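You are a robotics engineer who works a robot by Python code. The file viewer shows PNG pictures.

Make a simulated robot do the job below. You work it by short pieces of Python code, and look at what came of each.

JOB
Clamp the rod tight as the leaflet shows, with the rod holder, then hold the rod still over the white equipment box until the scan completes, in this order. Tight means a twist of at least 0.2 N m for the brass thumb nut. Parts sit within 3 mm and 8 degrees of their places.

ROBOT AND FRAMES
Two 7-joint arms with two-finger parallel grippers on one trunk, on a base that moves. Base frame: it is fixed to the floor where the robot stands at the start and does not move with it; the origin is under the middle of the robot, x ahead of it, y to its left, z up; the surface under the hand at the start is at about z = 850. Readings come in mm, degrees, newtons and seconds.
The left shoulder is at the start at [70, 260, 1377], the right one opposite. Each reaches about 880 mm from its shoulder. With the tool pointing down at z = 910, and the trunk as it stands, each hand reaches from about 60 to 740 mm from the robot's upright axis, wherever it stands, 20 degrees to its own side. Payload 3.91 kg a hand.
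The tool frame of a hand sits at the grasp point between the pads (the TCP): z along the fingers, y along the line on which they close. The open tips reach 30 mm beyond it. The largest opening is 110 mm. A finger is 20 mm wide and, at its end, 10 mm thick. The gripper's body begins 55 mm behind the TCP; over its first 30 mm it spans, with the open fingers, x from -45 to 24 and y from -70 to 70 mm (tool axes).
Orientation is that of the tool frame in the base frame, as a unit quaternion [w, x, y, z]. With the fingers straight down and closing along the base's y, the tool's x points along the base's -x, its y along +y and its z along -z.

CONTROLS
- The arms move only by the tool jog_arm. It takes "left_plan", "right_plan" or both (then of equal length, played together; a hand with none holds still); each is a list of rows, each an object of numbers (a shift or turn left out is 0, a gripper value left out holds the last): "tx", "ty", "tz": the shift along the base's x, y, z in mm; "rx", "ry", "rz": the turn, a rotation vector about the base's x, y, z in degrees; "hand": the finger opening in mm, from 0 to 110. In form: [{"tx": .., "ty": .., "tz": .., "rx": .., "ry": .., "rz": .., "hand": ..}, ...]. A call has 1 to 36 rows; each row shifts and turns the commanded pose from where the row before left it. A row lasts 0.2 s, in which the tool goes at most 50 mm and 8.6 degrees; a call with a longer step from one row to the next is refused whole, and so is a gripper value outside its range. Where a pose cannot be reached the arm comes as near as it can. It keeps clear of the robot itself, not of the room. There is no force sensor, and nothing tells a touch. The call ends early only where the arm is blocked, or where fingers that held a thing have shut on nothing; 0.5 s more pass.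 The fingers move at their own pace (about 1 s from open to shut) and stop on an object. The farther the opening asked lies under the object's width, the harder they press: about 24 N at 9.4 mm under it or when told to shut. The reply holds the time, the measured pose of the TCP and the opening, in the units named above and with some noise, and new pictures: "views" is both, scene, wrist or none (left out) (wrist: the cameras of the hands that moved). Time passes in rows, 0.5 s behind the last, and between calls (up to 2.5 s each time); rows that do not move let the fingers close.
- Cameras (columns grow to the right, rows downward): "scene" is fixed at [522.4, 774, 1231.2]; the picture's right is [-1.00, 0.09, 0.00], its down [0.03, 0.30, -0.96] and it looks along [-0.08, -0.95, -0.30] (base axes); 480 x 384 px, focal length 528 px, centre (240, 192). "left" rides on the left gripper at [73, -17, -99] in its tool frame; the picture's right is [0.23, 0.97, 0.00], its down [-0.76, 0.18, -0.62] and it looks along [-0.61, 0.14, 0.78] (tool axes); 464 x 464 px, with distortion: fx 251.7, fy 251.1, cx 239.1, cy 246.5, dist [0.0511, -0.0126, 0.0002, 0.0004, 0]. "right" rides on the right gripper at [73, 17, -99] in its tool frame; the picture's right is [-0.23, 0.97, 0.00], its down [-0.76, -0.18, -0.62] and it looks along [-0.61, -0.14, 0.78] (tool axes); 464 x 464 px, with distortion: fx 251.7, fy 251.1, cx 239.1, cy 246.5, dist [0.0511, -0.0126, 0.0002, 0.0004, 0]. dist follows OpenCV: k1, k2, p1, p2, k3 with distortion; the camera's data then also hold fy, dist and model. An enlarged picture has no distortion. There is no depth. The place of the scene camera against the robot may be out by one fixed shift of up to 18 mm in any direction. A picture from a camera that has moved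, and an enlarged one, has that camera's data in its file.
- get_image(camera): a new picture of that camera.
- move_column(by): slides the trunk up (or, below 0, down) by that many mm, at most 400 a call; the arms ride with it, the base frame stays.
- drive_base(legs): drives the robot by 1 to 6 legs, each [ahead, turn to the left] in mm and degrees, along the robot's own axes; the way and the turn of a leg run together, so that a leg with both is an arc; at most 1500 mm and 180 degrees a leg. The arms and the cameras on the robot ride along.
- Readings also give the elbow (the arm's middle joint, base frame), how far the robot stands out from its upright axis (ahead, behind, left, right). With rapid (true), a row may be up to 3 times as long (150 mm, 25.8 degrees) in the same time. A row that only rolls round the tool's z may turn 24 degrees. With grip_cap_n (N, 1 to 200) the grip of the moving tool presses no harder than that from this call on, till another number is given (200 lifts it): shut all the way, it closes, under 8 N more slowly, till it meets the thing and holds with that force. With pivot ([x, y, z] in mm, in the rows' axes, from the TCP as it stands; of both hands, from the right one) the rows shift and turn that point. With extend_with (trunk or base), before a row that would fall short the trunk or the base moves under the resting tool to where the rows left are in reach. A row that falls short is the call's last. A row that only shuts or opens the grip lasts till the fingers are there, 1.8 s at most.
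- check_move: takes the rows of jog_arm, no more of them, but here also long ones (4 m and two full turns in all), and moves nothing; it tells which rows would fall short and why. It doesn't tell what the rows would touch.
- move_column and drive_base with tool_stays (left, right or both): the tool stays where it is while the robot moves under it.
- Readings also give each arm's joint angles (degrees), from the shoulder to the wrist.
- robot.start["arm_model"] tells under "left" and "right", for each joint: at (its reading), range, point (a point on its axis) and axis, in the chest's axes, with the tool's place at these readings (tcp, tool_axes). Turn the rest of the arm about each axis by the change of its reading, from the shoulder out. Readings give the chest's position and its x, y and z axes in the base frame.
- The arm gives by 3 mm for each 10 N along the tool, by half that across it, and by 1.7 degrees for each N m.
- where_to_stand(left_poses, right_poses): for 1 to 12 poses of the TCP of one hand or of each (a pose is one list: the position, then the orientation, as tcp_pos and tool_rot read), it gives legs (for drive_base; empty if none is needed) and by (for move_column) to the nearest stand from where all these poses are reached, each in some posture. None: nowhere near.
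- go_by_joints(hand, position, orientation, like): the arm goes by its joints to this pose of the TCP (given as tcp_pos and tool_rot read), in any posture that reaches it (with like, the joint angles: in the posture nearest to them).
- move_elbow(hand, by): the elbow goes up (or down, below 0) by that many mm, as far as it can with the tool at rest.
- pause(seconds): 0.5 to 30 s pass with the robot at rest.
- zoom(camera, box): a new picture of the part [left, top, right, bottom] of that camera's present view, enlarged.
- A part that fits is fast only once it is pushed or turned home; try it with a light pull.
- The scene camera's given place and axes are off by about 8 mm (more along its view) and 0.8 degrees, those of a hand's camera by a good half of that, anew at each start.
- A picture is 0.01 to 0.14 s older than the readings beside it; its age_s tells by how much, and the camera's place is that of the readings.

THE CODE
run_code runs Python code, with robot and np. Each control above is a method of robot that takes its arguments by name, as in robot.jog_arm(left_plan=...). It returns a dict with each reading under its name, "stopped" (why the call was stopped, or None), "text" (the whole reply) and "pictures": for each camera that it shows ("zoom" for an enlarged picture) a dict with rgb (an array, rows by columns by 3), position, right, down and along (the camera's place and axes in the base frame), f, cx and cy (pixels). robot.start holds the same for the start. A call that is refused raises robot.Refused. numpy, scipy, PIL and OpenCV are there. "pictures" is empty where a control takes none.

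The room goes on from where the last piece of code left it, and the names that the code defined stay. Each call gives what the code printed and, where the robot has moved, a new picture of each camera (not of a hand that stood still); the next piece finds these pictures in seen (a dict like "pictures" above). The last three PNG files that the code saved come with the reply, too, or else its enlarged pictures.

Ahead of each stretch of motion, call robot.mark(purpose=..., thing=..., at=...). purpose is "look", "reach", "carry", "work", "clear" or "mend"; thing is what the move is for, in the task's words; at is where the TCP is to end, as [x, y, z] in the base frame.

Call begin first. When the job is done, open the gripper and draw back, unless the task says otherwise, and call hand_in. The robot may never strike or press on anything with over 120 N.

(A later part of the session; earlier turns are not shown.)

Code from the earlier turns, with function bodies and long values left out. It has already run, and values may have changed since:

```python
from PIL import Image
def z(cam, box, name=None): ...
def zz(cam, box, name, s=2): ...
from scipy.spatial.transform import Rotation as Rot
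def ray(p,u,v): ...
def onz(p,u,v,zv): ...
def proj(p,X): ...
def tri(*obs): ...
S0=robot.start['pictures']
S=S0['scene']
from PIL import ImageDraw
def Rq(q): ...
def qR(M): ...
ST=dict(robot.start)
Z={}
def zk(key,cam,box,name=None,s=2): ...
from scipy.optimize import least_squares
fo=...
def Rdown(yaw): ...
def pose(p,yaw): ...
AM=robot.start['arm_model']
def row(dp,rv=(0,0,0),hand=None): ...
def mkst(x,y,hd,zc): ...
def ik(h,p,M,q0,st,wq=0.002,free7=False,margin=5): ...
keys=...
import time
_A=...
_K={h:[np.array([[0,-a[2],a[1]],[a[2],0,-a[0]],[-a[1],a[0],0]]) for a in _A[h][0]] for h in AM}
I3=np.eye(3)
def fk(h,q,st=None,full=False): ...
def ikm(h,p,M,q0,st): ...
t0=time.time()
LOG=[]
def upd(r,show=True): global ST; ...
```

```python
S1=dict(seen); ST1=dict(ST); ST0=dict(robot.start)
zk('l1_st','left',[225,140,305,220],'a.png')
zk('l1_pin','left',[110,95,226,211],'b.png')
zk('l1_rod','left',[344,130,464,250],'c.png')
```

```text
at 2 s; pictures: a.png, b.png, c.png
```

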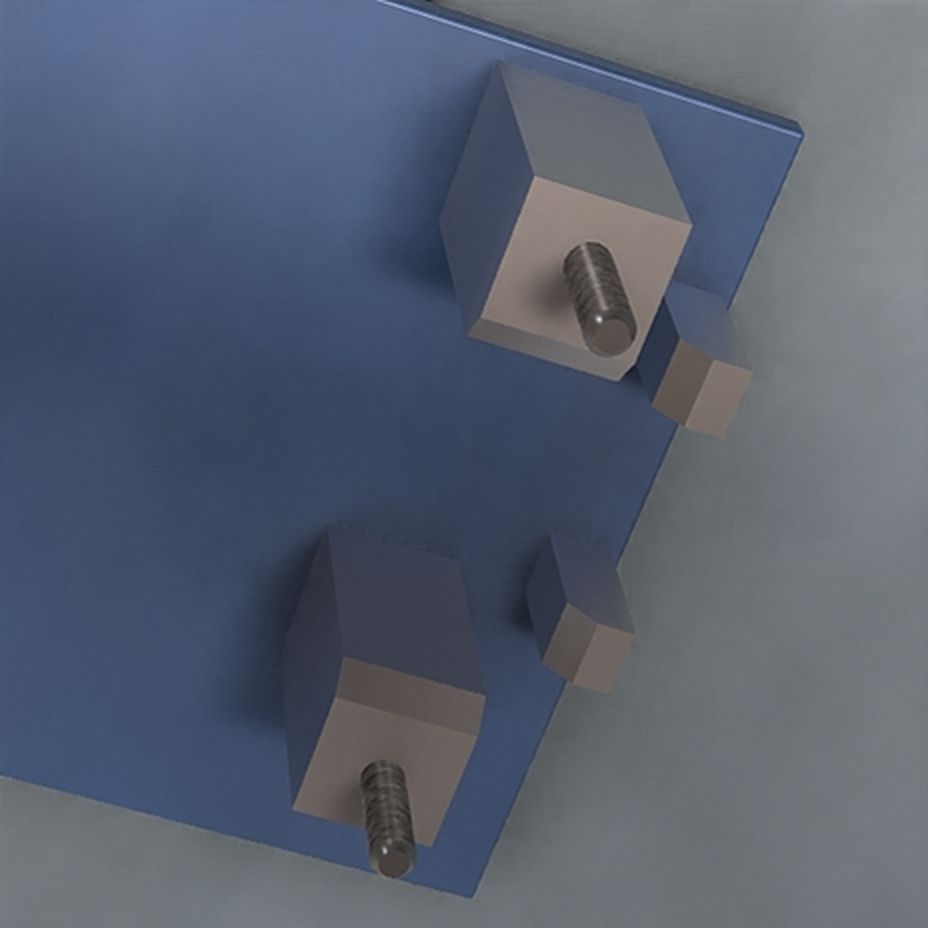

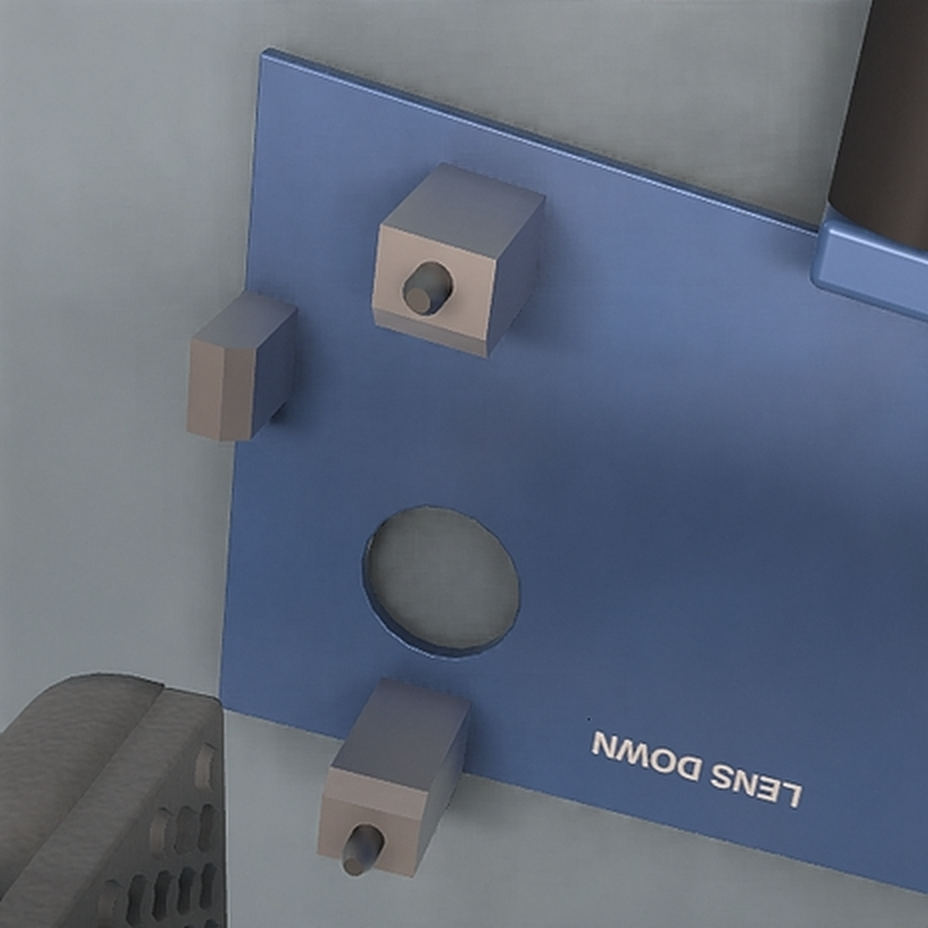

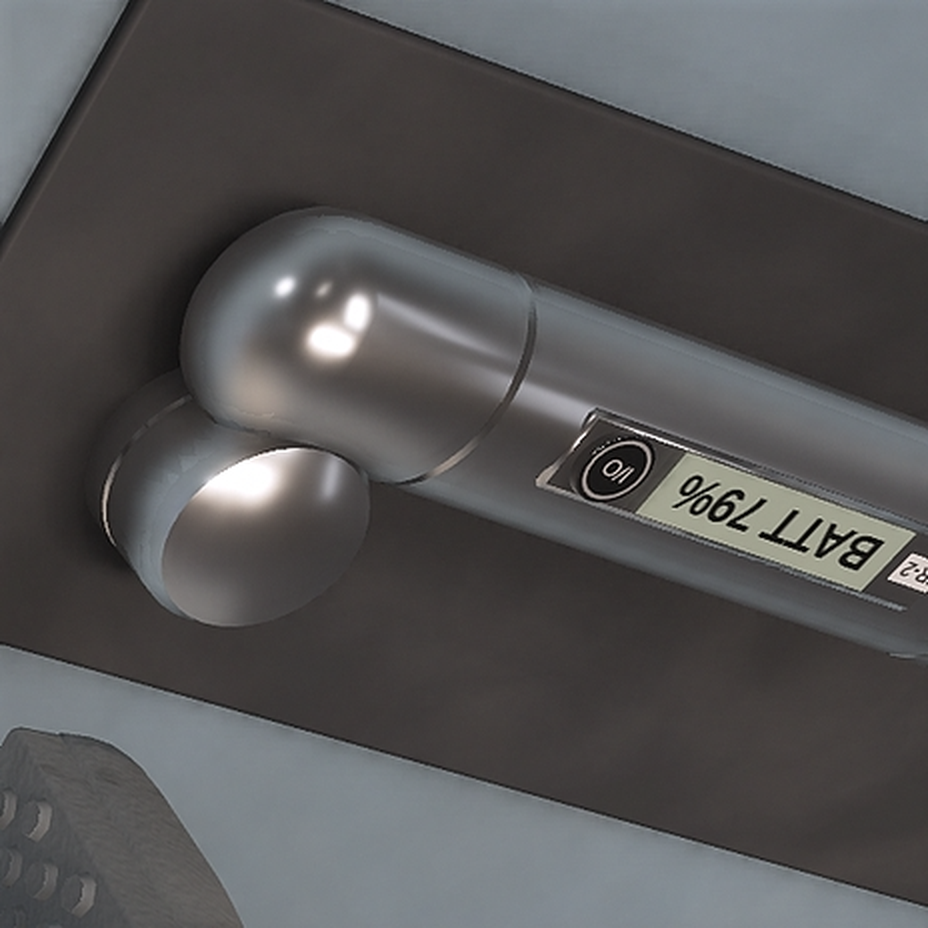

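```python
zk('l1_leaf','left',[105,240,200,335],'a.png')
zk('r1_red','right',[192,188,284,280],'b.png')
zk('r1_n2','right',[162,7,242,87],'c.png')
```

```text
at 2 s; pictures: a.png, b.png, c.png
```

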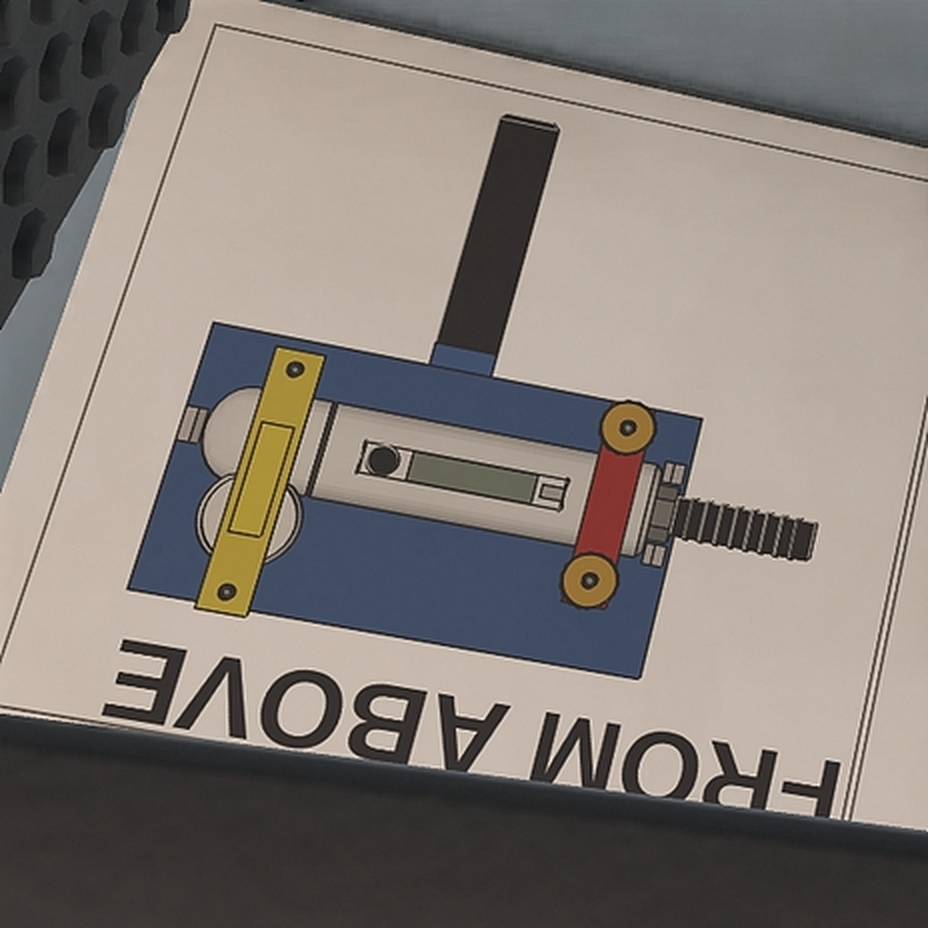

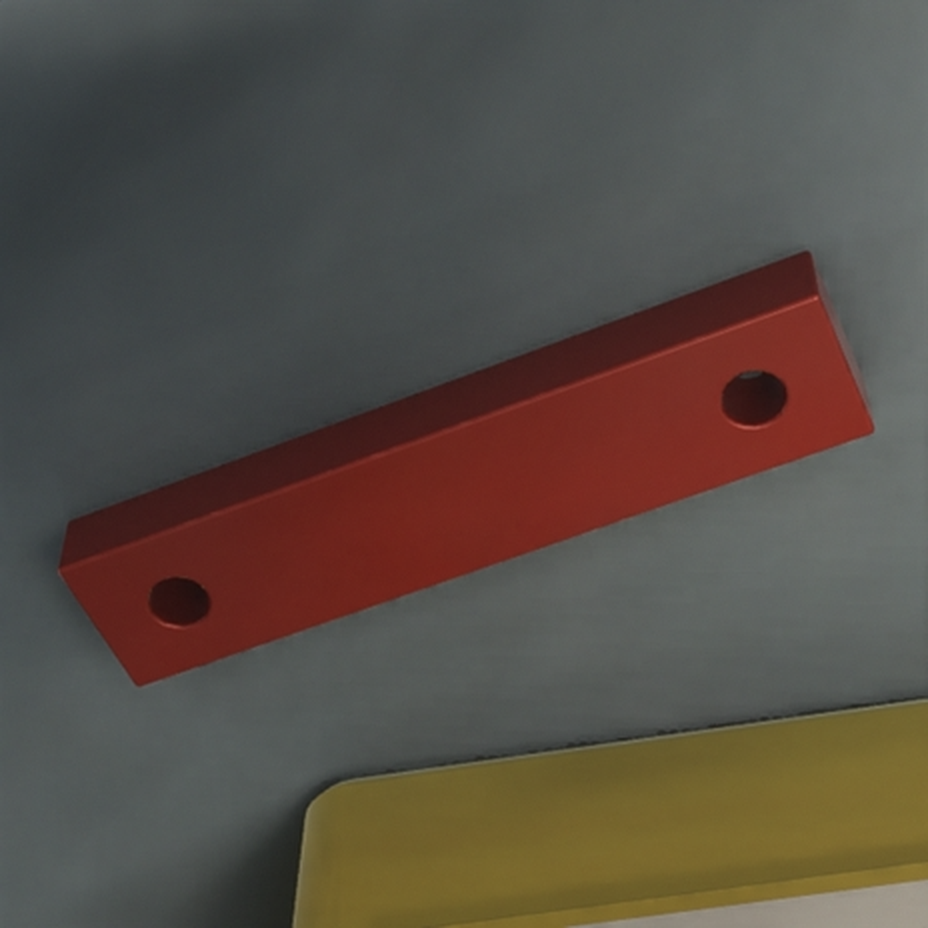

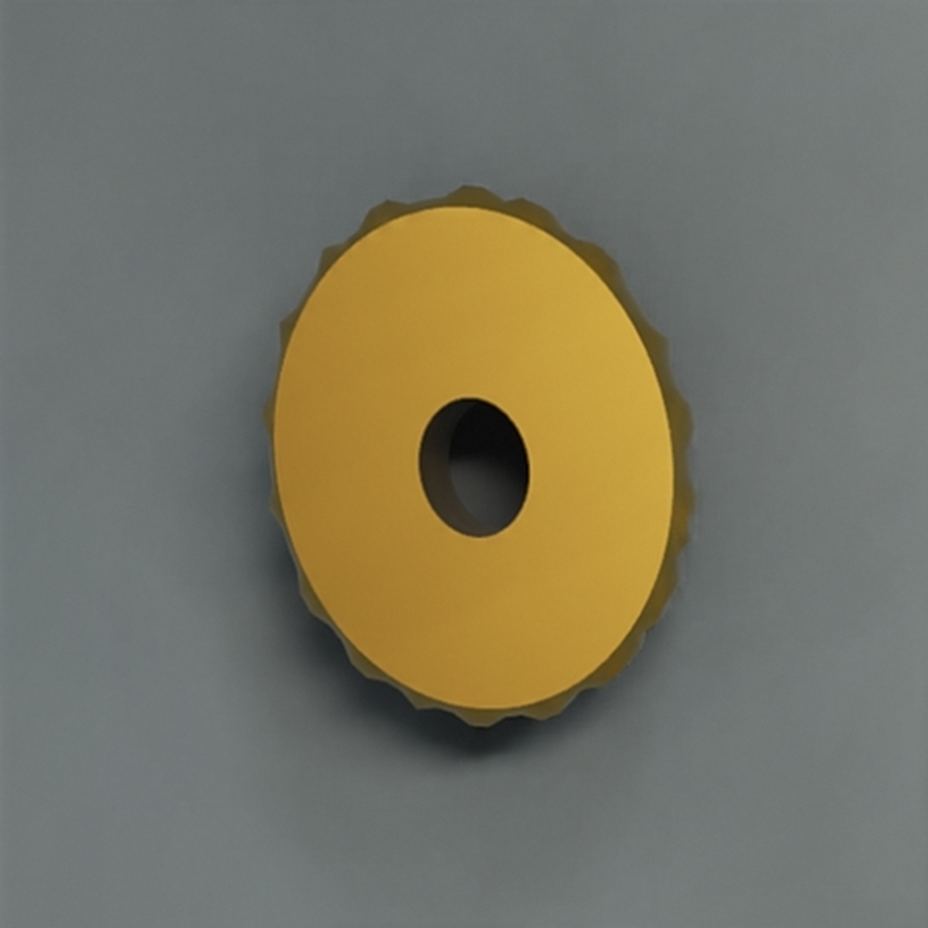

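```python
zk('l1_H','left',[0,40,110,150],'a.png')
zk('r1_H','right',[384,100,464,180],'b.png')
Image.fromarray(Z['r0_H']['rgb']).save('c.png')
zk('l1_n1','left',[0,175,80,255]); zk('l1_handle','left',[170,0,310,140])
```

```text
at 2 s; pictures: a.png, b.png, c.png
```

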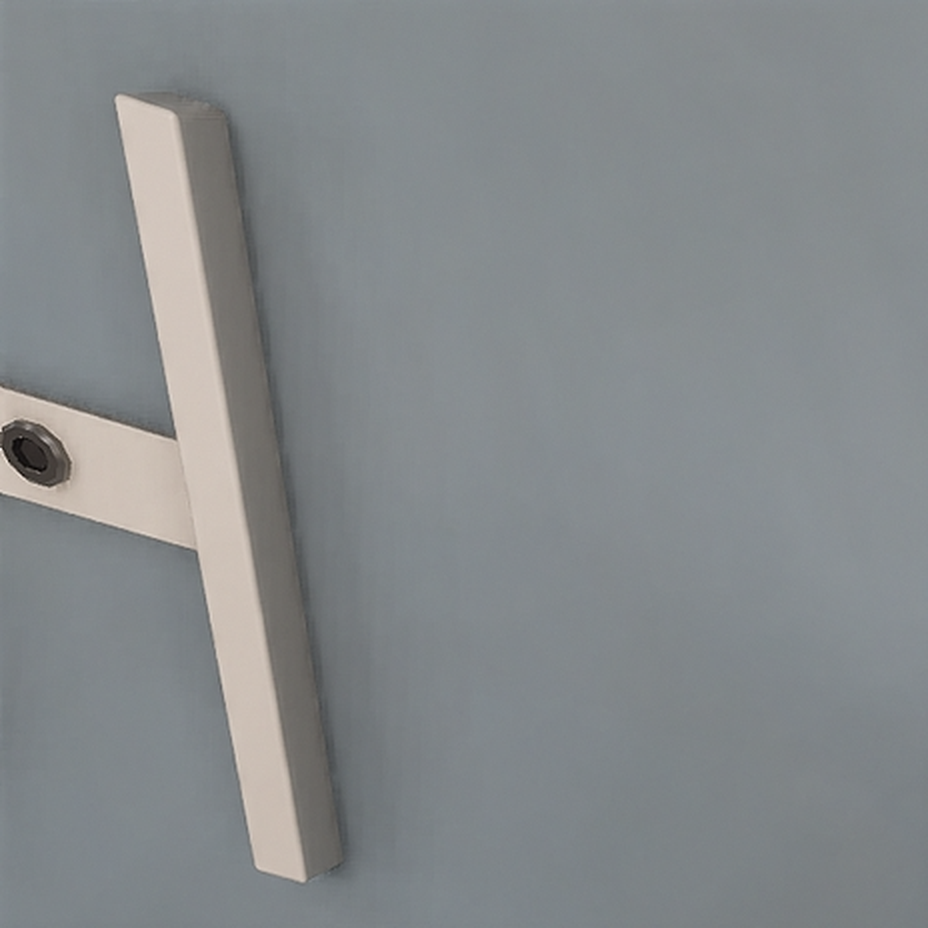

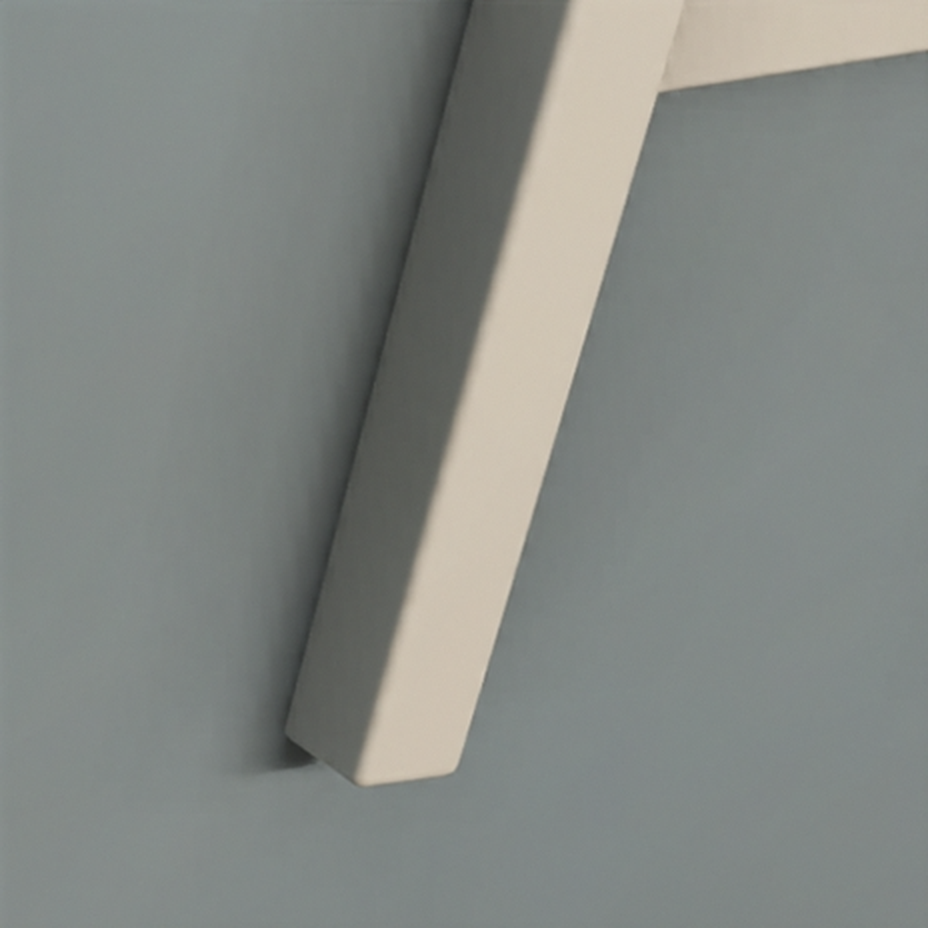

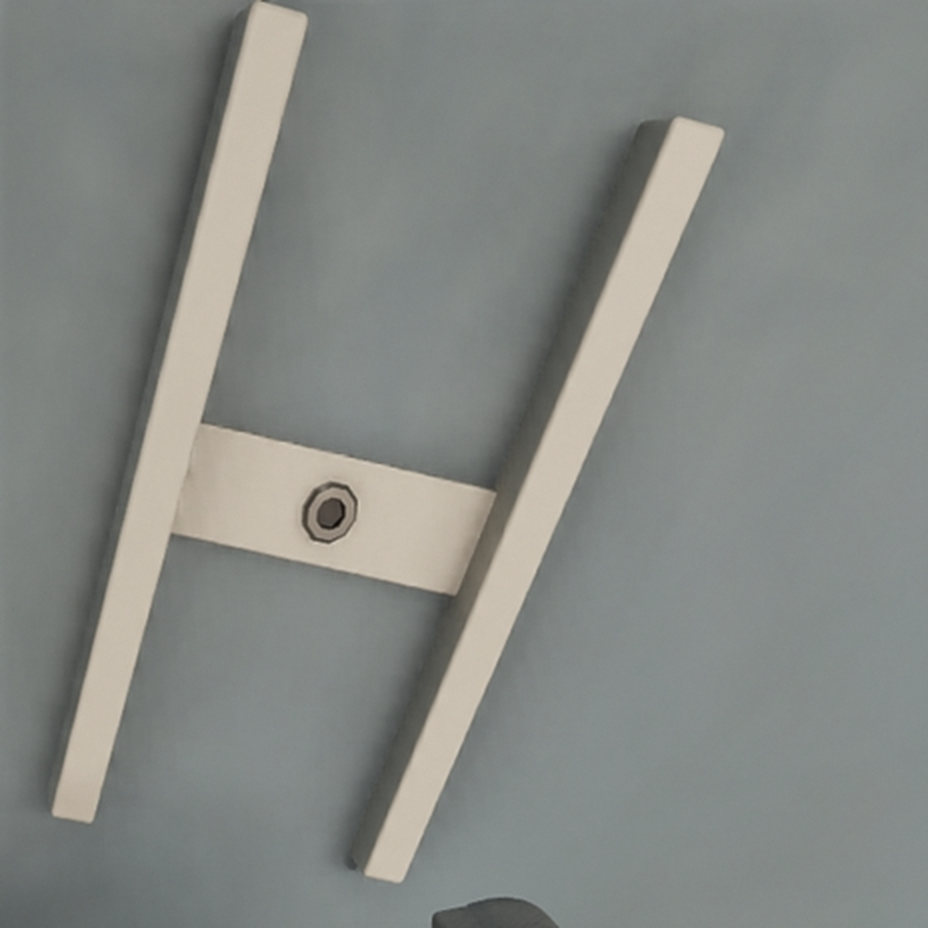

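```python
def show(*ks):
    for k,n in zip(ks,'abc'): Image.fromarray(Z[k]['rgb']).save(n+'.png')
show('l1_n1','l1_handle','l0_handle')
```

```text
at 2 s; pictures: a.png, b.png, c.png
```

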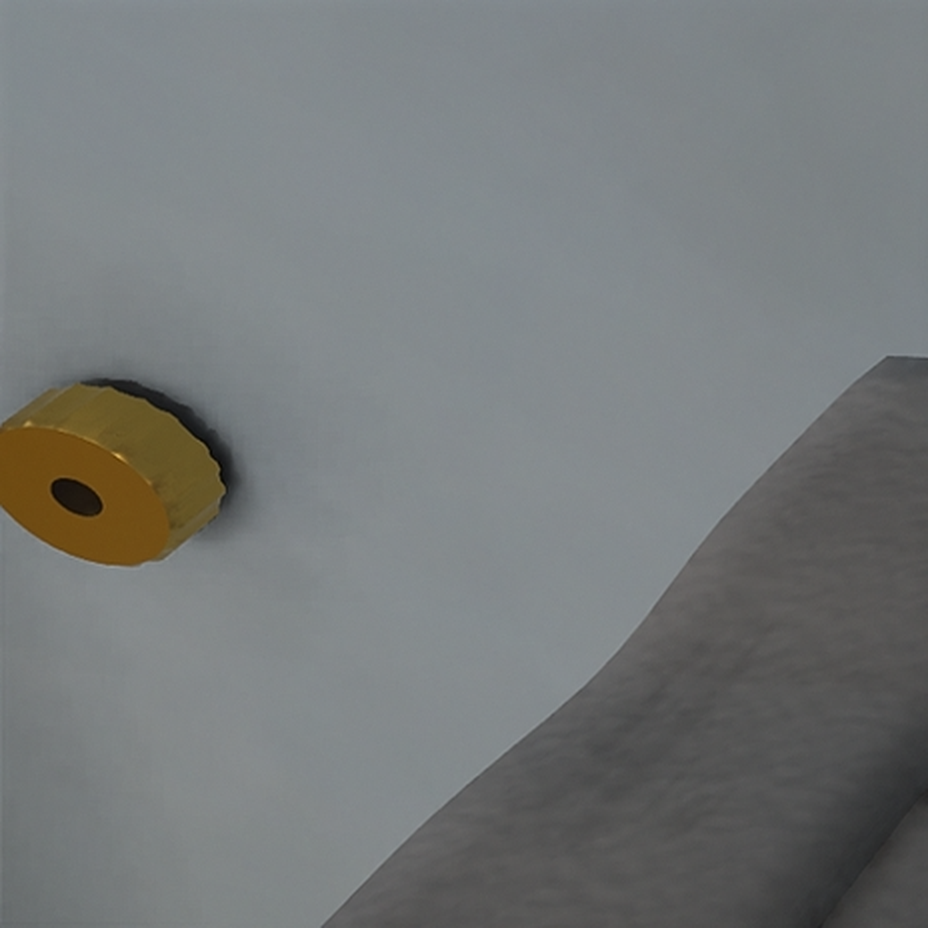

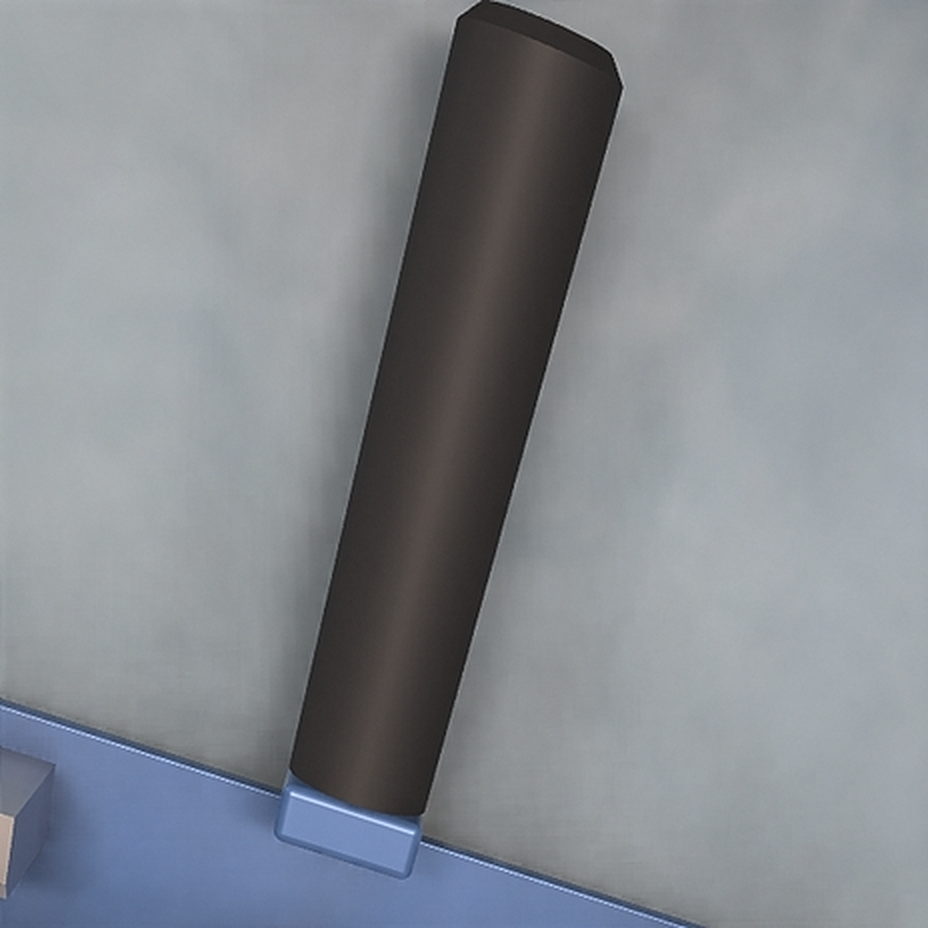

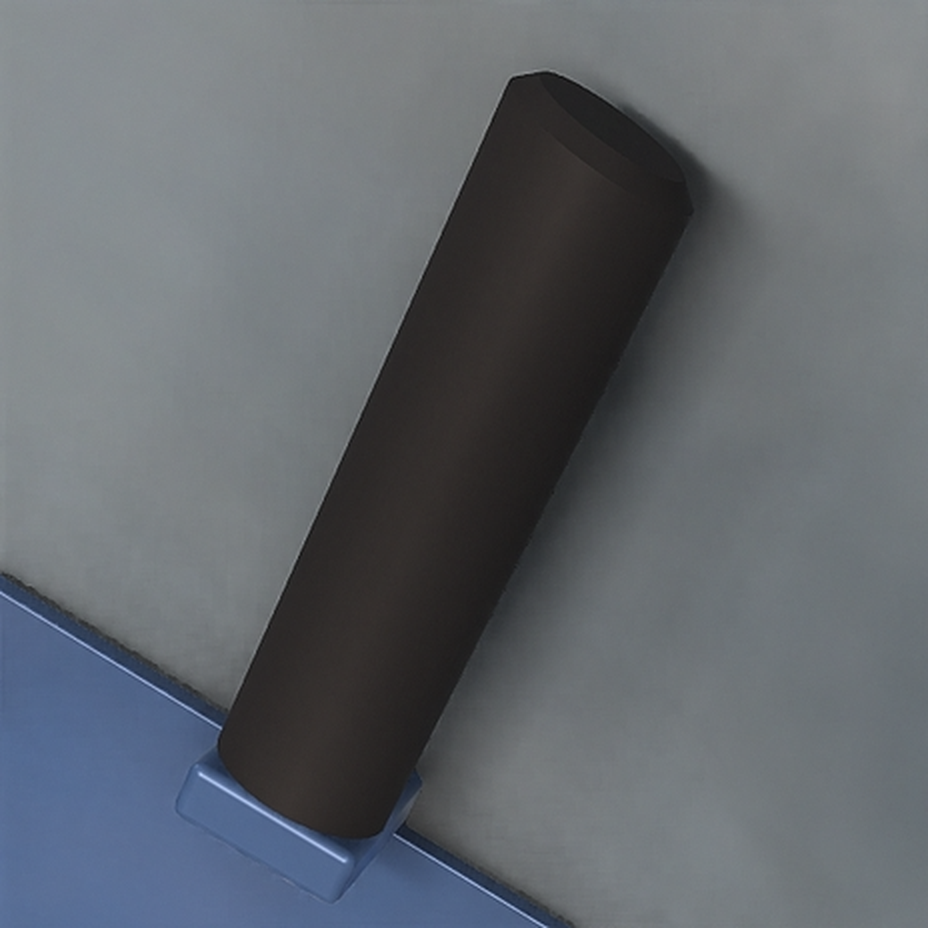

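```python
G={}
def addg(g,h,st,p):
    G[g]=dict(h=h,t=np.array(st[h+'_tcp_pos']),M=Rq(st[h+'_tool_rot']),c=np.array(p['position']),C=np.array([p['right'],p['down'],p['along']]).T,st=dict(st))
addg('l0','left',ST0,S0['left']);addg('r0','right',ST0,S0['right']);addg('l1','left',ST1,Z['l1_st']);addg('r1','right',ST1,Z['r1_red'])
for g,d in G.items(): print(g,d['M'].T@(d['c']-d['t']),np.round(d['M'].T@d['C'],4).T.tolist(), fk(d['h'],d['st'][d['h']+'_joint angles'],d['st'])[0]-d['t'])
OB={
'studA':[('s_h',622,265),('l0_st',516,452),('l1_st',611,335)],
'studB':[('s_h',289,226),('l0_st',281,808),('l1_st',393,863)],
'pinA':[('s_h',832,113),('l0_pin',410,255),('l1_pin',419,301),('s_red',303,455)],
'pinB':[('s_h',419,69),('l0_pin',234,841),('l1_pin',355,865),('s_n1',457,636)],
'c_near_l':[('s_h',617,641),('l0_st',844,278),('l1_st',803,136)],
'c_far_l':[('s_h',58,561),('l0_st',475,803),('l1_st',472,898)],
'c_far_r':[('l0_pin',159,554)],
'hole':[('s_h',552,306),('l0_pin',498,507),('l1_pin',441,584)],
'postA_tl':[('s_h',644,390),('l0_st',644,362),('l1_st',692,225)],
'postA_tr':[('s_h',676,359),('l0_st',510,283),('l1_st',534,176)],
'postB_fr':[('l0_st',236,720),('l1_st',293,808)],
'postB_fl':[('s_h',236,342),('l0_st',363,786),('l1_st',431,846)],
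'ppA_nr':[('l0_pin',393,144),('l1_pin',381,224),('s_h',866,150)],
'ppA_nl':[('l0_pin',544,230),('l1_pin',497,260),('s_h',843,169)],
'ppB_fl':[('l0_pin',339,865),('l1_pin',414,878),('s_h',383,120)],
'ppB_fr':[('l0_pin',204,799),('l1_pin',317,853)],
'btn':[('s_rod',594,165),('l0_rod',418,476),('l1_rod',615,471)],
'lcd1':[('s_rod',549,188),('l0_rod',437,509),('l1_rod',635,514)],
'lcd2':[('s_rod',601,196),('l0_rod',472,476),('l1_rod',684,455)],
'lcd3':[('s_rod',497,296),('l0_rod',634,575),('l1_rod',916,534)],
'lcd4':[('s_rod',442,286),('l0_rod',597,608),('l1_rod',860,592)],
'n1':[('s_n1',330,491),('r0_nut',468,504),('l1_n1',77,497)],
'n2':[('s_yel',244,233),('r1_n2',474,467)],
'redh1':[('s_red',242,171),('r0_red',719,463),('r1_red',754,400)],
'redh2':[('s_red',257,98),('r0_red',187,500),('r1_red',180,603)],
'redc1':[('s_red',283,185),('r0_red',773,386),('r1_red',819,296)],
'redc2':[('s_red',196,183),('r0_red',826,527),('r1_red',875,431)],
'redc3':[('s_red',218,88),('r0_red',151,572),('r1_red',137,687)],
'redc4':[('s_red',300,89),('r0_red',66,435),('r1_red',59,571)],
'redb1':[('s_red',282,224),('r0_red',800,357),('r1_red',809,250)],
'H1':[('s_red',683,475),('r0_H',725,129),('l1_H',178,112)],
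'H2':[('s_red',144,420),('r0_H',402,884),('l1_H',304,883),('r0_f2',329,255)],
'H3':[('s_red',247,335),('r0_H',52,817),('r1_H',359,787)],
'H4':[('s_red',237,345),('r0_H',93,824),('r1_H',458,773)],
'H5':[('s_red',756,393),('r0_H',309,14)],
}
def ortho(M):
    U,_,V=np.linalg.svd(M);return U@V
NOM={}
def nominal():
    for h in('left','right'):
        ds=[d for d in G.values() if d['h']==h]
        NOM[h]=(np.array([73,-17 if h=='left' else 17,-99.]),ortho(sum(d['M'].T@d['C'] for d in ds)))
nominal()
rv=lambda v:Rot.from_rotvec(np.radians(v)).as_matrix()
CAL={'scene':np.zeros(6),'left':np.zeros(6),'right':np.zeros(6),'fing':np.array([9.7,0.4,30])}
DG={};PT={}
def toolpose(g,dg=None):
    d=G[g];c,C=NOM[d['h']]
    M2=ortho(d['C']@C.T);t2=d['c']-M2@c
    M=ortho(M2+d['M']);t=(t2+d['t'])/2
    dg=DG.get(g,np.zeros(6)) if dg is None else dg
    return t+dg[:3],rv(dg[3:])@M
def camtool(h,cal=None):
    cal=cal or CAL;c,C=NOM[h];return c+cal[h][:3],rv(cal[h][3:])@C
def campose(g,cal=None,dg=None):
    cal=cal or CAL
    if g[0]=='s':
        C=ortho(np.array([S['right'],S['down'],S['along']]).T);return S['position']+cal['scene'][:3],rv(cal['scene'][3:])@C
    t,M=toolpose(g,dg);c,C=camtool(G[g]['h'],cal);return t+M@c,M@C
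def cz(k,tool=False):
    p=dict(Z[k]);c,C=camtool(p['cam']) if tool else campose(k.split('_')[0])
    p.update(position=c,right=C[:,0],down=C[:,1],along=C[:,2]);return p
def pj(k,c,C,X):
    d=C.T@(X-c);p=Z[k];return np.array([p['cx']+p['f']*d[0]/d[2],p['cy']+p['f']*d[1]/d[2]])
LEVEL=[['studA','studB'],['pinA','pinB'],['c_near_l','c_far_l','hole','c_far_r'],['postA_tl','postA_tr','postB_fr','postB_fl'],['ppA_nr','ppA_nl','ppB_fl','ppB_fr'],['n1','n2'],['redh1','redh2','redc1','redc2','redc3','redc4'],['H1','H2','H3','H4','H5']]
def BA(verbose=True):
    gs=sorted({k.split('_')[0] for v in OB.values() for k,_,_ in v if k[0]!='s'});ns=list(OB)
    for n in ns:
        if n not in PT: PT[n]=tri(*[(cz(k),u,v) for k,u,v in OB[n]])[0] if len(OB[n])>1 else onz(cz(OB[n][0][0]),*OB[n][0][1:],860)
    x0=np.r_[CAL['scene'],CAL['left'],CAL['right'],CAL['fing'],np.concatenate([DG.get(g,np.zeros(6)) for g in gs]),np.concatenate([PT[n] for n in ns])]
    def un(x):
        cal={'scene':x[:6],'left':x[6:12],'right':x[12:18],'fing':x[18:21]}
        dg={g:x[21+6*i:27+6*i] for i,g in enumerate(gs)};o=21+6*len(gs)
        return cal,dg,{n:x[o+3*i:o+3*i+3] for i,n in enumerate(ns)}
    def res(x,rep=False):
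        cal,dg,P=un(x);cp={g:campose(g,cal,dg[g]) for g in gs};cs=campose('s',cal);o=[]
        for n in ns:
            for k,u,v in OB[n]:
                e=pj(k,*(cs if k[0]=='s' else cp[k.split('_')[0]]),P[n])-[u,v];o.append(e/1.5)
                if rep and np.abs(e).max()>3: print('   res',n,k,e)
        for h in fo:
            c,C=camtool(h,cal)
            for k,u,v,X in fo[h]:
                f=cal['fing'];e=pj(k,c,C,np.array([X[0]*f[0]/10,X[1]+np.sign(X[1])*f[1],f[2]]))-[u,v];o.append(e/2.5)
                if rep and np.abs(e).max()>3: print('   fing',k,e)
        o+= [cal['scene']/[12,12,12,.8,.8,.8],cal['left']/[5,5,5,.45,.45,.45],cal['right']/[5,5,5,.45,.45,.45],(cal['fing']-[9.8,.3,29.7])/[.4,.4,1.0]]
        o+=[dg[g]/[.5,.5,.5,.08,.08,.08] for g in gs]
        for l in LEVEL:
            zs=np.array([P[n][2] for n in l]);o.append((zs-zs.mean())/0.15)
        return np.concatenate(o)
    s=least_squares(res,x0,loss='soft_l1',f_scale=2,max_nfev=30)
    cal,dg,P=un(s.x);CAL.update(cal);DG.update(dg);PT.update(P)
    sd=np.sqrt(np.diag(np.linalg.inv(s.jac.T@s.jac)))
    res(s.x,True);print('cost',s.cost,len(s.fun)-len(s.x))
    for i,k in enumerate(cal):print(k,cal[k],'sd',sd[6*i:6*i+len(cal[k])])
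    for g in gs:print(g,dg[g])
    if verbose:
        for n in ns:print(n,P[n])
BA()
```

```text
l0 [ 73.37 -17.45 -98.5 ] [[0.2285, 0.9734, -0.0014], [-0.7614, 0.1778, -0.6233], [-0.6066, 0.1435, 0.7819]] [-0.62 -0.94  0.17]
r0 [ 71.3  18.5 -98.9] [[-0.2273, 0.9738, 0.0014], [-0.7608, -0.1767, -0.6245], [-0.6079, -0.1431, 0.7811]] [ 0.34 -0.17  1.01]
l1 [  74.04  -18.06 -100.67] [[0.2257, 0.9742, 0.0031], [-0.7606, 0.1782, -0.6245], [-0.6088, 0.1385, 0.7811]] [ 0.69 -0.06  0.91]
r1 [ 72.88  16.44 -99.94] [[-0.2258, 0.9742, -0.0004], [-0.7617, -0.1768, -0.6233], [-0.6073, -0.1405, 0.782]] [-0.6  -0.13  1.26]
   res c_far_r l0_pin [-2.21  5.08]
   res H1 s_red [-3.89  1.47]
   res H1 l1_H [-7.69  0.75]
   res H5 s_red [-3.95  1.37]
   fing r0_f1 [3.97 0.1 ]
   fing r0_f2 [ 1.03 -3.15]
cost 105.39967674078497 144
scene [-4.9   0.39 -2.27  0.01  0.28  0.24] sd [2.1  3.45 3.76 0.08 0.08 0.07]
left [ 0.95 -2.33  2.14 -0.32 -0.19  0.22] sd [0.62 0.37 3.29 0.1  0.13 0.07]
right [ 3.44  3.23 -2.86  0.02 -0.37 -0.3 ] sd [0.71 0.49 3.29 0.15 0.19 0.1 ]
fing [ 9.76  0.58 21.45] sd [0.09 0.41 3.38]
l0 [ 0.82 -0.06  1.31 -0.04 -0.05  0.07]
l1 [ 2.03  0.12  1.41  0.09  0.02 -0.11]
r0 [-0.18 -2.4   1.25  0.03 -0.01 -0.01]
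r1 [-0.41 -1.71  0.07  0.01  0.01 -0.14]
studA [458.22 -98.51 933.14]
studB [ 524.57 -127.85  933.12]
pinA [ 400.33 -237.56  922.25]
pinB [ 494.27 -279.27  922.29]
c_near_l [462.   -65.23 866.19]
c_far_l [ 574.1  -114.53  866.23]
c_far_r [ 485.69 -319.74  865.94]
hole [ 464.38 -266.27  866.25]
postA_tl [454.97 -86.38 911.18]
postA_tr [ 447.05 -104.48  911.12]
postB_fr [ 528.01 -140.16  911.18]
postB_fl [ 536.32 -121.99  911.11]
ppA_nr [ 391.16 -243.09  911.76]
ppA_nl [ 398.26 -226.77  911.82]
ppB_fl [ 503.26 -273.02  911.83]
ppB_fr [ 495.71 -289.56  911.84]
btn [527.34 113.59 911.79]
lcd1 [538.61 122.2  909.69]
lcd2 [526.18 126.97 909.85]
lcd3 [549.6  178.38 909.88]
lcd4 [562.36 173.11 909.87]
n1 [ 515.38 -556.95  874.79]
n2 [ 206.9  -608.08  874.65]
redh1 [ 368.62 -644.29  868.11]
redh2 [ 357.64 -715.6   868.13]
redc1 [ 360.55 -631.91  868.07]
redc2 [ 379.94 -635.    868.05]
redc3 [ 365.67 -727.94  868.04]
redc4 [ 346.22 -724.59  868.09]
redb1 [ 360.57 -631.97  858.54]
H1 [ 308.87 -391.84  869.63]
H2 [ 409.58 -435.93  869.86]
H3 [ 382.39 -497.84  869.77]
H4 [ 385.39 -490.91  869.75]
H5 [ 284.58 -446.86  869.84]
at 2 s; pictures: none, as the robot has not moved
```

```python
for n in('H1','H5','c_far_r'): OB.pop(n)
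LEVEL=[[n for n in l if n in OB] for l in LEVEL]
from scipy.sparse import lil_matrix
def BA(verbose=True,nf=60):
    gs=sorted({k.split('_')[0] for v in OB.values() for k,_,_ in v if k[0]!='s'});ns=list(OB)
    for n in ns:
        if n not in PT: PT[n]=tri(*[(cz(k),u,v) for k,u,v in OB[n]])[0] if len(OB[n])>1 else onz(cz(OB[n][0][0]),*OB[n][0][1:],860)
    x0=np.r_[CAL['scene'],CAL['left'],CAL['right'],CAL['fing'],np.concatenate([DG.get(g,np.zeros(6)) for g in gs]),np.concatenate([PT[n] for n in ns])]
    def un(x):
        cal={'scene':x[:6],'left':x[6:12],'right':x[12:18],'fing':x[18:21]}
        dg={g:x[21+6*i:27+6*i] for i,g in enumerate(gs)};o=21+6*len(gs)
        return cal,dg,{n:x[o+3*i:o+3*i+3] for i,n in enumerate(ns)}
    rob=lambda e:e/(1+(e/3)**2)**.25
    def res(x,rep=False):
        cal,dg,P=un(x);cp={g:campose(g,cal,dg[g]) for g in gs};cs=campose('s',cal);o=[]
        for n in ns:
            for k,u,v in OB[n]:
                e=pj(k,*(cs if k[0]=='s' else cp[k.split('_')[0]]),P[n])-[u,v];o.append(rob(e/1.2))
                if rep and np.abs(e).max()>3: print('   res',n,k,e)
        for h in fo:
            c,C=camtool(h,cal)
            for k,u,v,X in fo[h]:
                f=cal['fing'];e=pj(k,c,C,np.array([X[0]*f[0]/10,X[1]+np.sign(X[1])*f[1],f[2]]))-[u,v];o.append(e/2.5)
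                if rep and np.abs(e).max()>3: print('   fing',k,e)
        o+= [cal['scene']/[12,12,12,.8,.8,.8],cal['left']/[5,5,8,.45,.45,.45],cal['right']/[5,5,8,.45,.45,.45],(cal['fing']-[9.8,.3,30])/[.4,.4,.01]]
        o+=[dg[g]/[.7,.7,.7,.1,.1,.1] for g in gs]
        for l in LEVEL:
            zs=np.array([P[n][2] for n in l]);o.append((zs-zs.mean())/0.15)
        return np.concatenate(o)
    x=x0.copy()
    for it in range(8):
        r0=res(x);J=np.array([(res(x+np.eye(len(x))[i]*1e-4)-r0)/1e-4 for i in range(len(x))]).T
        d=np.linalg.lstsq(J,-r0,rcond=None)[0];a=1
        while a>1e-3 and np.sum(res(x+a*d)**2)>r0@r0:a/=2
        x=x+a*d
        if np.abs(a*d).max()<.02:break
    cal,dg,P=un(x);CAL.update(cal);DG.update(dg);PT.update(P)
    sd=np.sqrt(np.diag(np.linalg.pinv(J.T@J)))
    r0=res(x,True);print('chi2',r0@r0,len(r0)-len(x),it)
    for i,k in enumerate(cal):print(k,cal[k],'sd',sd[6*i:6*i+len(cal[k])])
    for g in gs:print(g,dg[g])
    if verbose:
        for n in ns:print(n,P[n])
t0=time.time();BA();print(time.time()-t0)
```

```text
chi2 88.13567293523343 138 2
scene [-10.34  -4.91 -15.46  -0.06   0.34   0.4 ] sd [1.81 3.21 1.78 0.07 0.07 0.07]
left [ 0.04 -2.68 10.56 -0.42  0.16  0.1 ] sd [0.56 0.35 0.84 0.1  0.12 0.07]
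right [ 2.38  3.    5.46 -0.01  0.04 -0.4 ] sd [0.65 0.56 0.9  0.17 0.18 0.11]
fing [ 9.71  0.46 30.  ] sd [0.08 0.38 0.01]
l0 [-0.18 -0.45  0.63  0.   -0.01  0.11]
l1 [ 0.76  0.43 -0.27 -0.01  0.02 -0.04]
r0 [-0.34 -0.12  0.03 -0.01 -0.02  0.01]
r1 [-0.2   0.16 -0.33  0.03  0.01 -0.04]
studA [455.56 -97.85 923.27]
studB [ 521.53 -126.86  923.22]
pinA [ 398.25 -236.77  912.37]
pinB [ 491.68 -277.69  912.41]
c_near_l [458.73 -64.54 857.02]
c_far_l [ 570.09 -113.24  857.04]
hole [ 461.52 -264.58  857.12]
postA_tl [452.19 -85.72 901.37]
postA_tr [ 444.36 -103.81  901.28]
postB_fr [ 524.93 -139.07  901.3 ]
postB_fl [ 533.09 -120.95  901.24]
ppA_nr [ 389.15 -242.43  901.7 ]
ppA_nl [ 396.16 -226.09  901.79]
ppB_fl [ 500.65 -271.52  901.79]
ppB_fr [ 493.26 -288.07  901.74]
btn [523.52 113.83 902.22]
lcd1 [534.67 122.41 900.14]
lcd2 [522.38 127.2  900.29]
lcd3 [545.39 178.41 900.4 ]
lcd4 [558.08 173.15 900.38]
n1 [ 513.38 -553.87  865.19]
n2 [ 206.52 -606.32  865.14]
redh1 [ 367.9  -641.61  858.92]
redh2 [ 357.13 -712.71  858.96]
redc1 [ 359.86 -629.32  858.87]
redc2 [ 379.14 -632.3   858.83]
redc3 [ 365.16 -724.96  858.83]
redc4 [ 345.8  -721.76  858.91]
redb1 [ 359.8  -629.35  849.41]
H2 [ 407.98 -433.96  860.75]
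H3 [ 381.24 -495.51  860.7 ]
H4 [ 384.21 -488.58  860.68]
0.47411680221557617
at 2 s; pictures: none, as the robot has not moved
```

```python
def frame2(a,b,c=None,d=None):
    u=(b-a)[:2]
    if c is not None:u=u+(d-c)[:2]
    return np.degrees(np.arctan2(u[1],u[0]))
HO=(PT['studA']+PT['studB'])/2;HO[2]=0
HY=frame2(PT['studA'],PT['studB'],PT['c_near_l'],PT['c_far_l']);print(HO,HY,frame2(PT['pinA'],PT['pinB']))
Rz=lambda a:rv([0,0,a])
toH=lambda X:Rz(HY).T@(np.array(X)-HO)
frH=lambda X:Rz(HY)@np.array(X,float)+HO
for n in['studA','studB','pinA','pinB','c_near_l','c_far_l','hole','postA_tl','postA_tr','postB_fl','ppA_nr','ppA_nl','ppB_fl']:print(n,toH(PT[n]))
for n,k,u,v,zv in[('postB in base','l1_st',330,526,857),('postB in base2','l1_st',461,561,857),('stopB in base','l1_st',551,533,857),('stopB base2','l1_st',608,545,857),('headstop in base','l1_pin',299,308,857),('headstop out','l1_pin',246,291,857),('ppB in base','l1_pin',381,677,857),('plate nr','l1_pin',262,55,857)]:
    print(n,toH(onz(cz(k),u,v,zv)))
for n,o in dict(postA_in=[('l0_st',443,386),('l1_st',467,336)],postB_in=[('l0_st',303,607),('l1_st',344,657)],postB_top=[('l0_st',286,641),('l1_st',336,696)],stopA_in=[('l0_st',678,427),('l1_st',682,340)],stopA_top=[('l0_st',695,455),('l1_st',714,360)],stopA_in2=[('l0_st',643,471),('l1_st',651,405)],stopB_in=[('l0_st',553,605),('l1_st',569,603)],hs_in=[('l0_pin',236,198),('l1_pin',257,349)],hs_in2=[('l0_pin',214,296),('l1_pin',250,440)],hs_top=[('l0_pin',139,163),('l1_pin',191,338)],ppA_in=[('l0_pin',528,325),('l1_pin',486,358)],ppB_in=[('l0_pin',245,705),('l1_pin',328,768)],br1=[('l0_handle',333,904),('l1_handle',407,881)],br2=[('l0_handle',174,809),('l1_handle',274,836)],br3=[('l0_handle',350,860),('l1_handle',416,829)],hend=[('l0_handle',612,127),('s_handle',791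,370)]).items():
    X,e=tri(*[(cz(k),u,v) for k,u,v in o]);print(n,toH(X),e)
print('rod yaw',frame2(PT['lcd1'],PT['lcd4'],PT['lcd2'],PT['lcd3']), (PT['lcd1']+PT['lcd2']+PT['lcd3']+PT['lcd4'])/4)
print(tri((cz('s_rod'),913,184),(cz('l0_all'),505,386)))
```

```text
[ 488.54 -112.35    0.  ] -23.66585324068086 -23.6547669126376
studA [-36.04   0.05 923.27]
studB [ 36.04  -0.05 923.22]
pinA [ -32.76 -150.2   912.37]
pinB [  69.23 -150.18  912.41]
c_near_l [-46.5   31.83 857.02]
c_far_l [ 75.04  31.92 857.04]
hole [  36.35 -150.28  857.12]
postA_tl [-43.99   9.8  901.37]
postA_tr [-43.9   -9.91 901.28]
postB_fl [ 44.25  10.01 901.24]
ppA_nr [ -38.83 -159.03  901.7 ]
ppA_nl [ -38.96 -141.25  901.79]
ppB_fl [  74.98 -140.92  901.79]
postB in base [ 23.    -9.37 857.  ]
postB in base2 [ 22.62  10.34 857.  ]
stopB in base [ 14.86  21.07 857.  ]
stopB base2 [ 14.21  29.55 857.  ]
headstop in base [  -7.35 -180.81  857.  ]
headstop out [  -7.51 -190.05  857.  ]
ppB in base [  59.18 -159.43  857.  ]
plate nr [ -46.28 -189.97  857.  ]
postA_in [-22.71  -9.97 898.47] [0.06, 0.06]
postB_in [ 22.41 -10.05 898.06] [0.1, 0.1]
postB_top [ 26.5   -9.85 901.46] [0.01, 0.01]
stopA_in [-23.7   21.08 879.32] [0.13, 0.13]
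stopA_top [-23.99  24.6  884.  ] [0.1, 0.1]
stopA_in2 [-14.84  20.38 880.36] [0.13, 0.13]
stopB_in [ 14.55  20.82 879.72] [0.0, 0.0]
hs_in [  -7.72 -180.76  883.48] [0.03, 0.03]
hs_in2 [   8.45 -180.88  882.78] [0.15, 0.15]
hs_top [  -7.59 -190.32  887.09] [0.1, 0.1]
ppA_in [ -21.98 -141.46  896.73] [0.17, 0.17]
ppB_in [  60.11 -159.72  895.94] [0.1, 0.1]
br1 [-46.99 -66.65 891.18] [0.04, 0.04]
br2 [-47.62 -93.81 892.05] [0.06, 0.06]
br3 [-57.01 -67.45 892.63] [0.29, 0.29]
hend [-173.63  -80.36  878.97] [0.11, 0.11]
rod yaw 65.51516358228497 [540.13 150.29 900.3 ]
(array([432.22,  32.16, 853.49]), [0.96, 0.96])
at 2 s; pictures: none, as the robot has not moved
```

```python
LC=(PT['lcd1']+PT['lcd2']+PT['lcd3']+PT['lcd4'])/4
sil=[('l0_rod',386,285),('l0_rod',751,532),('l0_rod',285,438),('l0_rod',664,668),('l1_rod',518,270),('l1_rod',920,423),('l1_rod',395,487),('l1_rod',890,655),('s_rod',607,133),('s_rod',343,372),('s_rod',712,252),('s_rod',482,503)]
def dline(k,u,v,c,a):
    o,d=ray(cz(k),u,v);n=np.cross(d,a);return abs((o-c)@n)/np.linalg.norm(n)
def res(x):
    a=Rz(x[2])@[1,0,x[4]];c=LC+Rz(x[2])@[0,x[0],0]+[0,0,x[1]]
    return [dline(k,u,v,c,a)-x[3] for k,u,v in sil]
s=least_squares(res,[0,-24,65.5,22,0]);print(s.x,s.fun)
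RY=s.x[2];RC=LC+Rz(RY)@[0,s.x[0],0]+[0,0,s.x[1]]
def overlay(k,curves,name,col=(255,0,0),p=None):
    p=p or cz(k);im=Image.fromarray(Z[k]['rgb']);d=ImageDraw.Draw(im)
    for c in curves:
        q=[tuple(proj(p,X)) for X in c]
        if len(q)==1:
            u,v=q[0];d.line([(u-6,v),(u+6,v)],fill=(0,255,0));d.line([(u,v-6),(u,v+6)],fill=(0,255,0))
        else:d.line(q,fill=col,width=1)
    im.save(name)
th=np.linspace(0,2*np.pi,49)
def circ(c,a,b,r):return [np.array(c)+r*(np.cos(t)*np.array(a)+np.sin(t)*np.array(b)) for t in th]
ex,ey,ez=np.eye(3)
a=Rz(RY)@ex;b=Rz(RY)@ey
X,e=tri((cz('l0_rod'),166,446),(cz('l1_rod'),266,537),(cz('s_rod'),550,105));print('dome',Rz(RY).T@(X-RC),e)
cv=[circ(RC+a*96,b,ez,22),circ(RC-a*82,a,b,22),circ(RC-a*82,a,ez,22),circ(X,ex,ey,19)]
overlay('l0_rod',cv,'a.png');overlay('s_rod',cv,'b.png')
```

```text
[  0.33 -22.6   65.49  21.67   0.01] [ 0.26  0.36  0.53 -0.73  0.46 -0.26  0.33  0.26 -0.52  0.13 -0.26 -0.55]
dome [-87.73 -35.69  14.94] [0.15, 0.15, 0.29]
at 2 s; pictures: a.png, b.png
```

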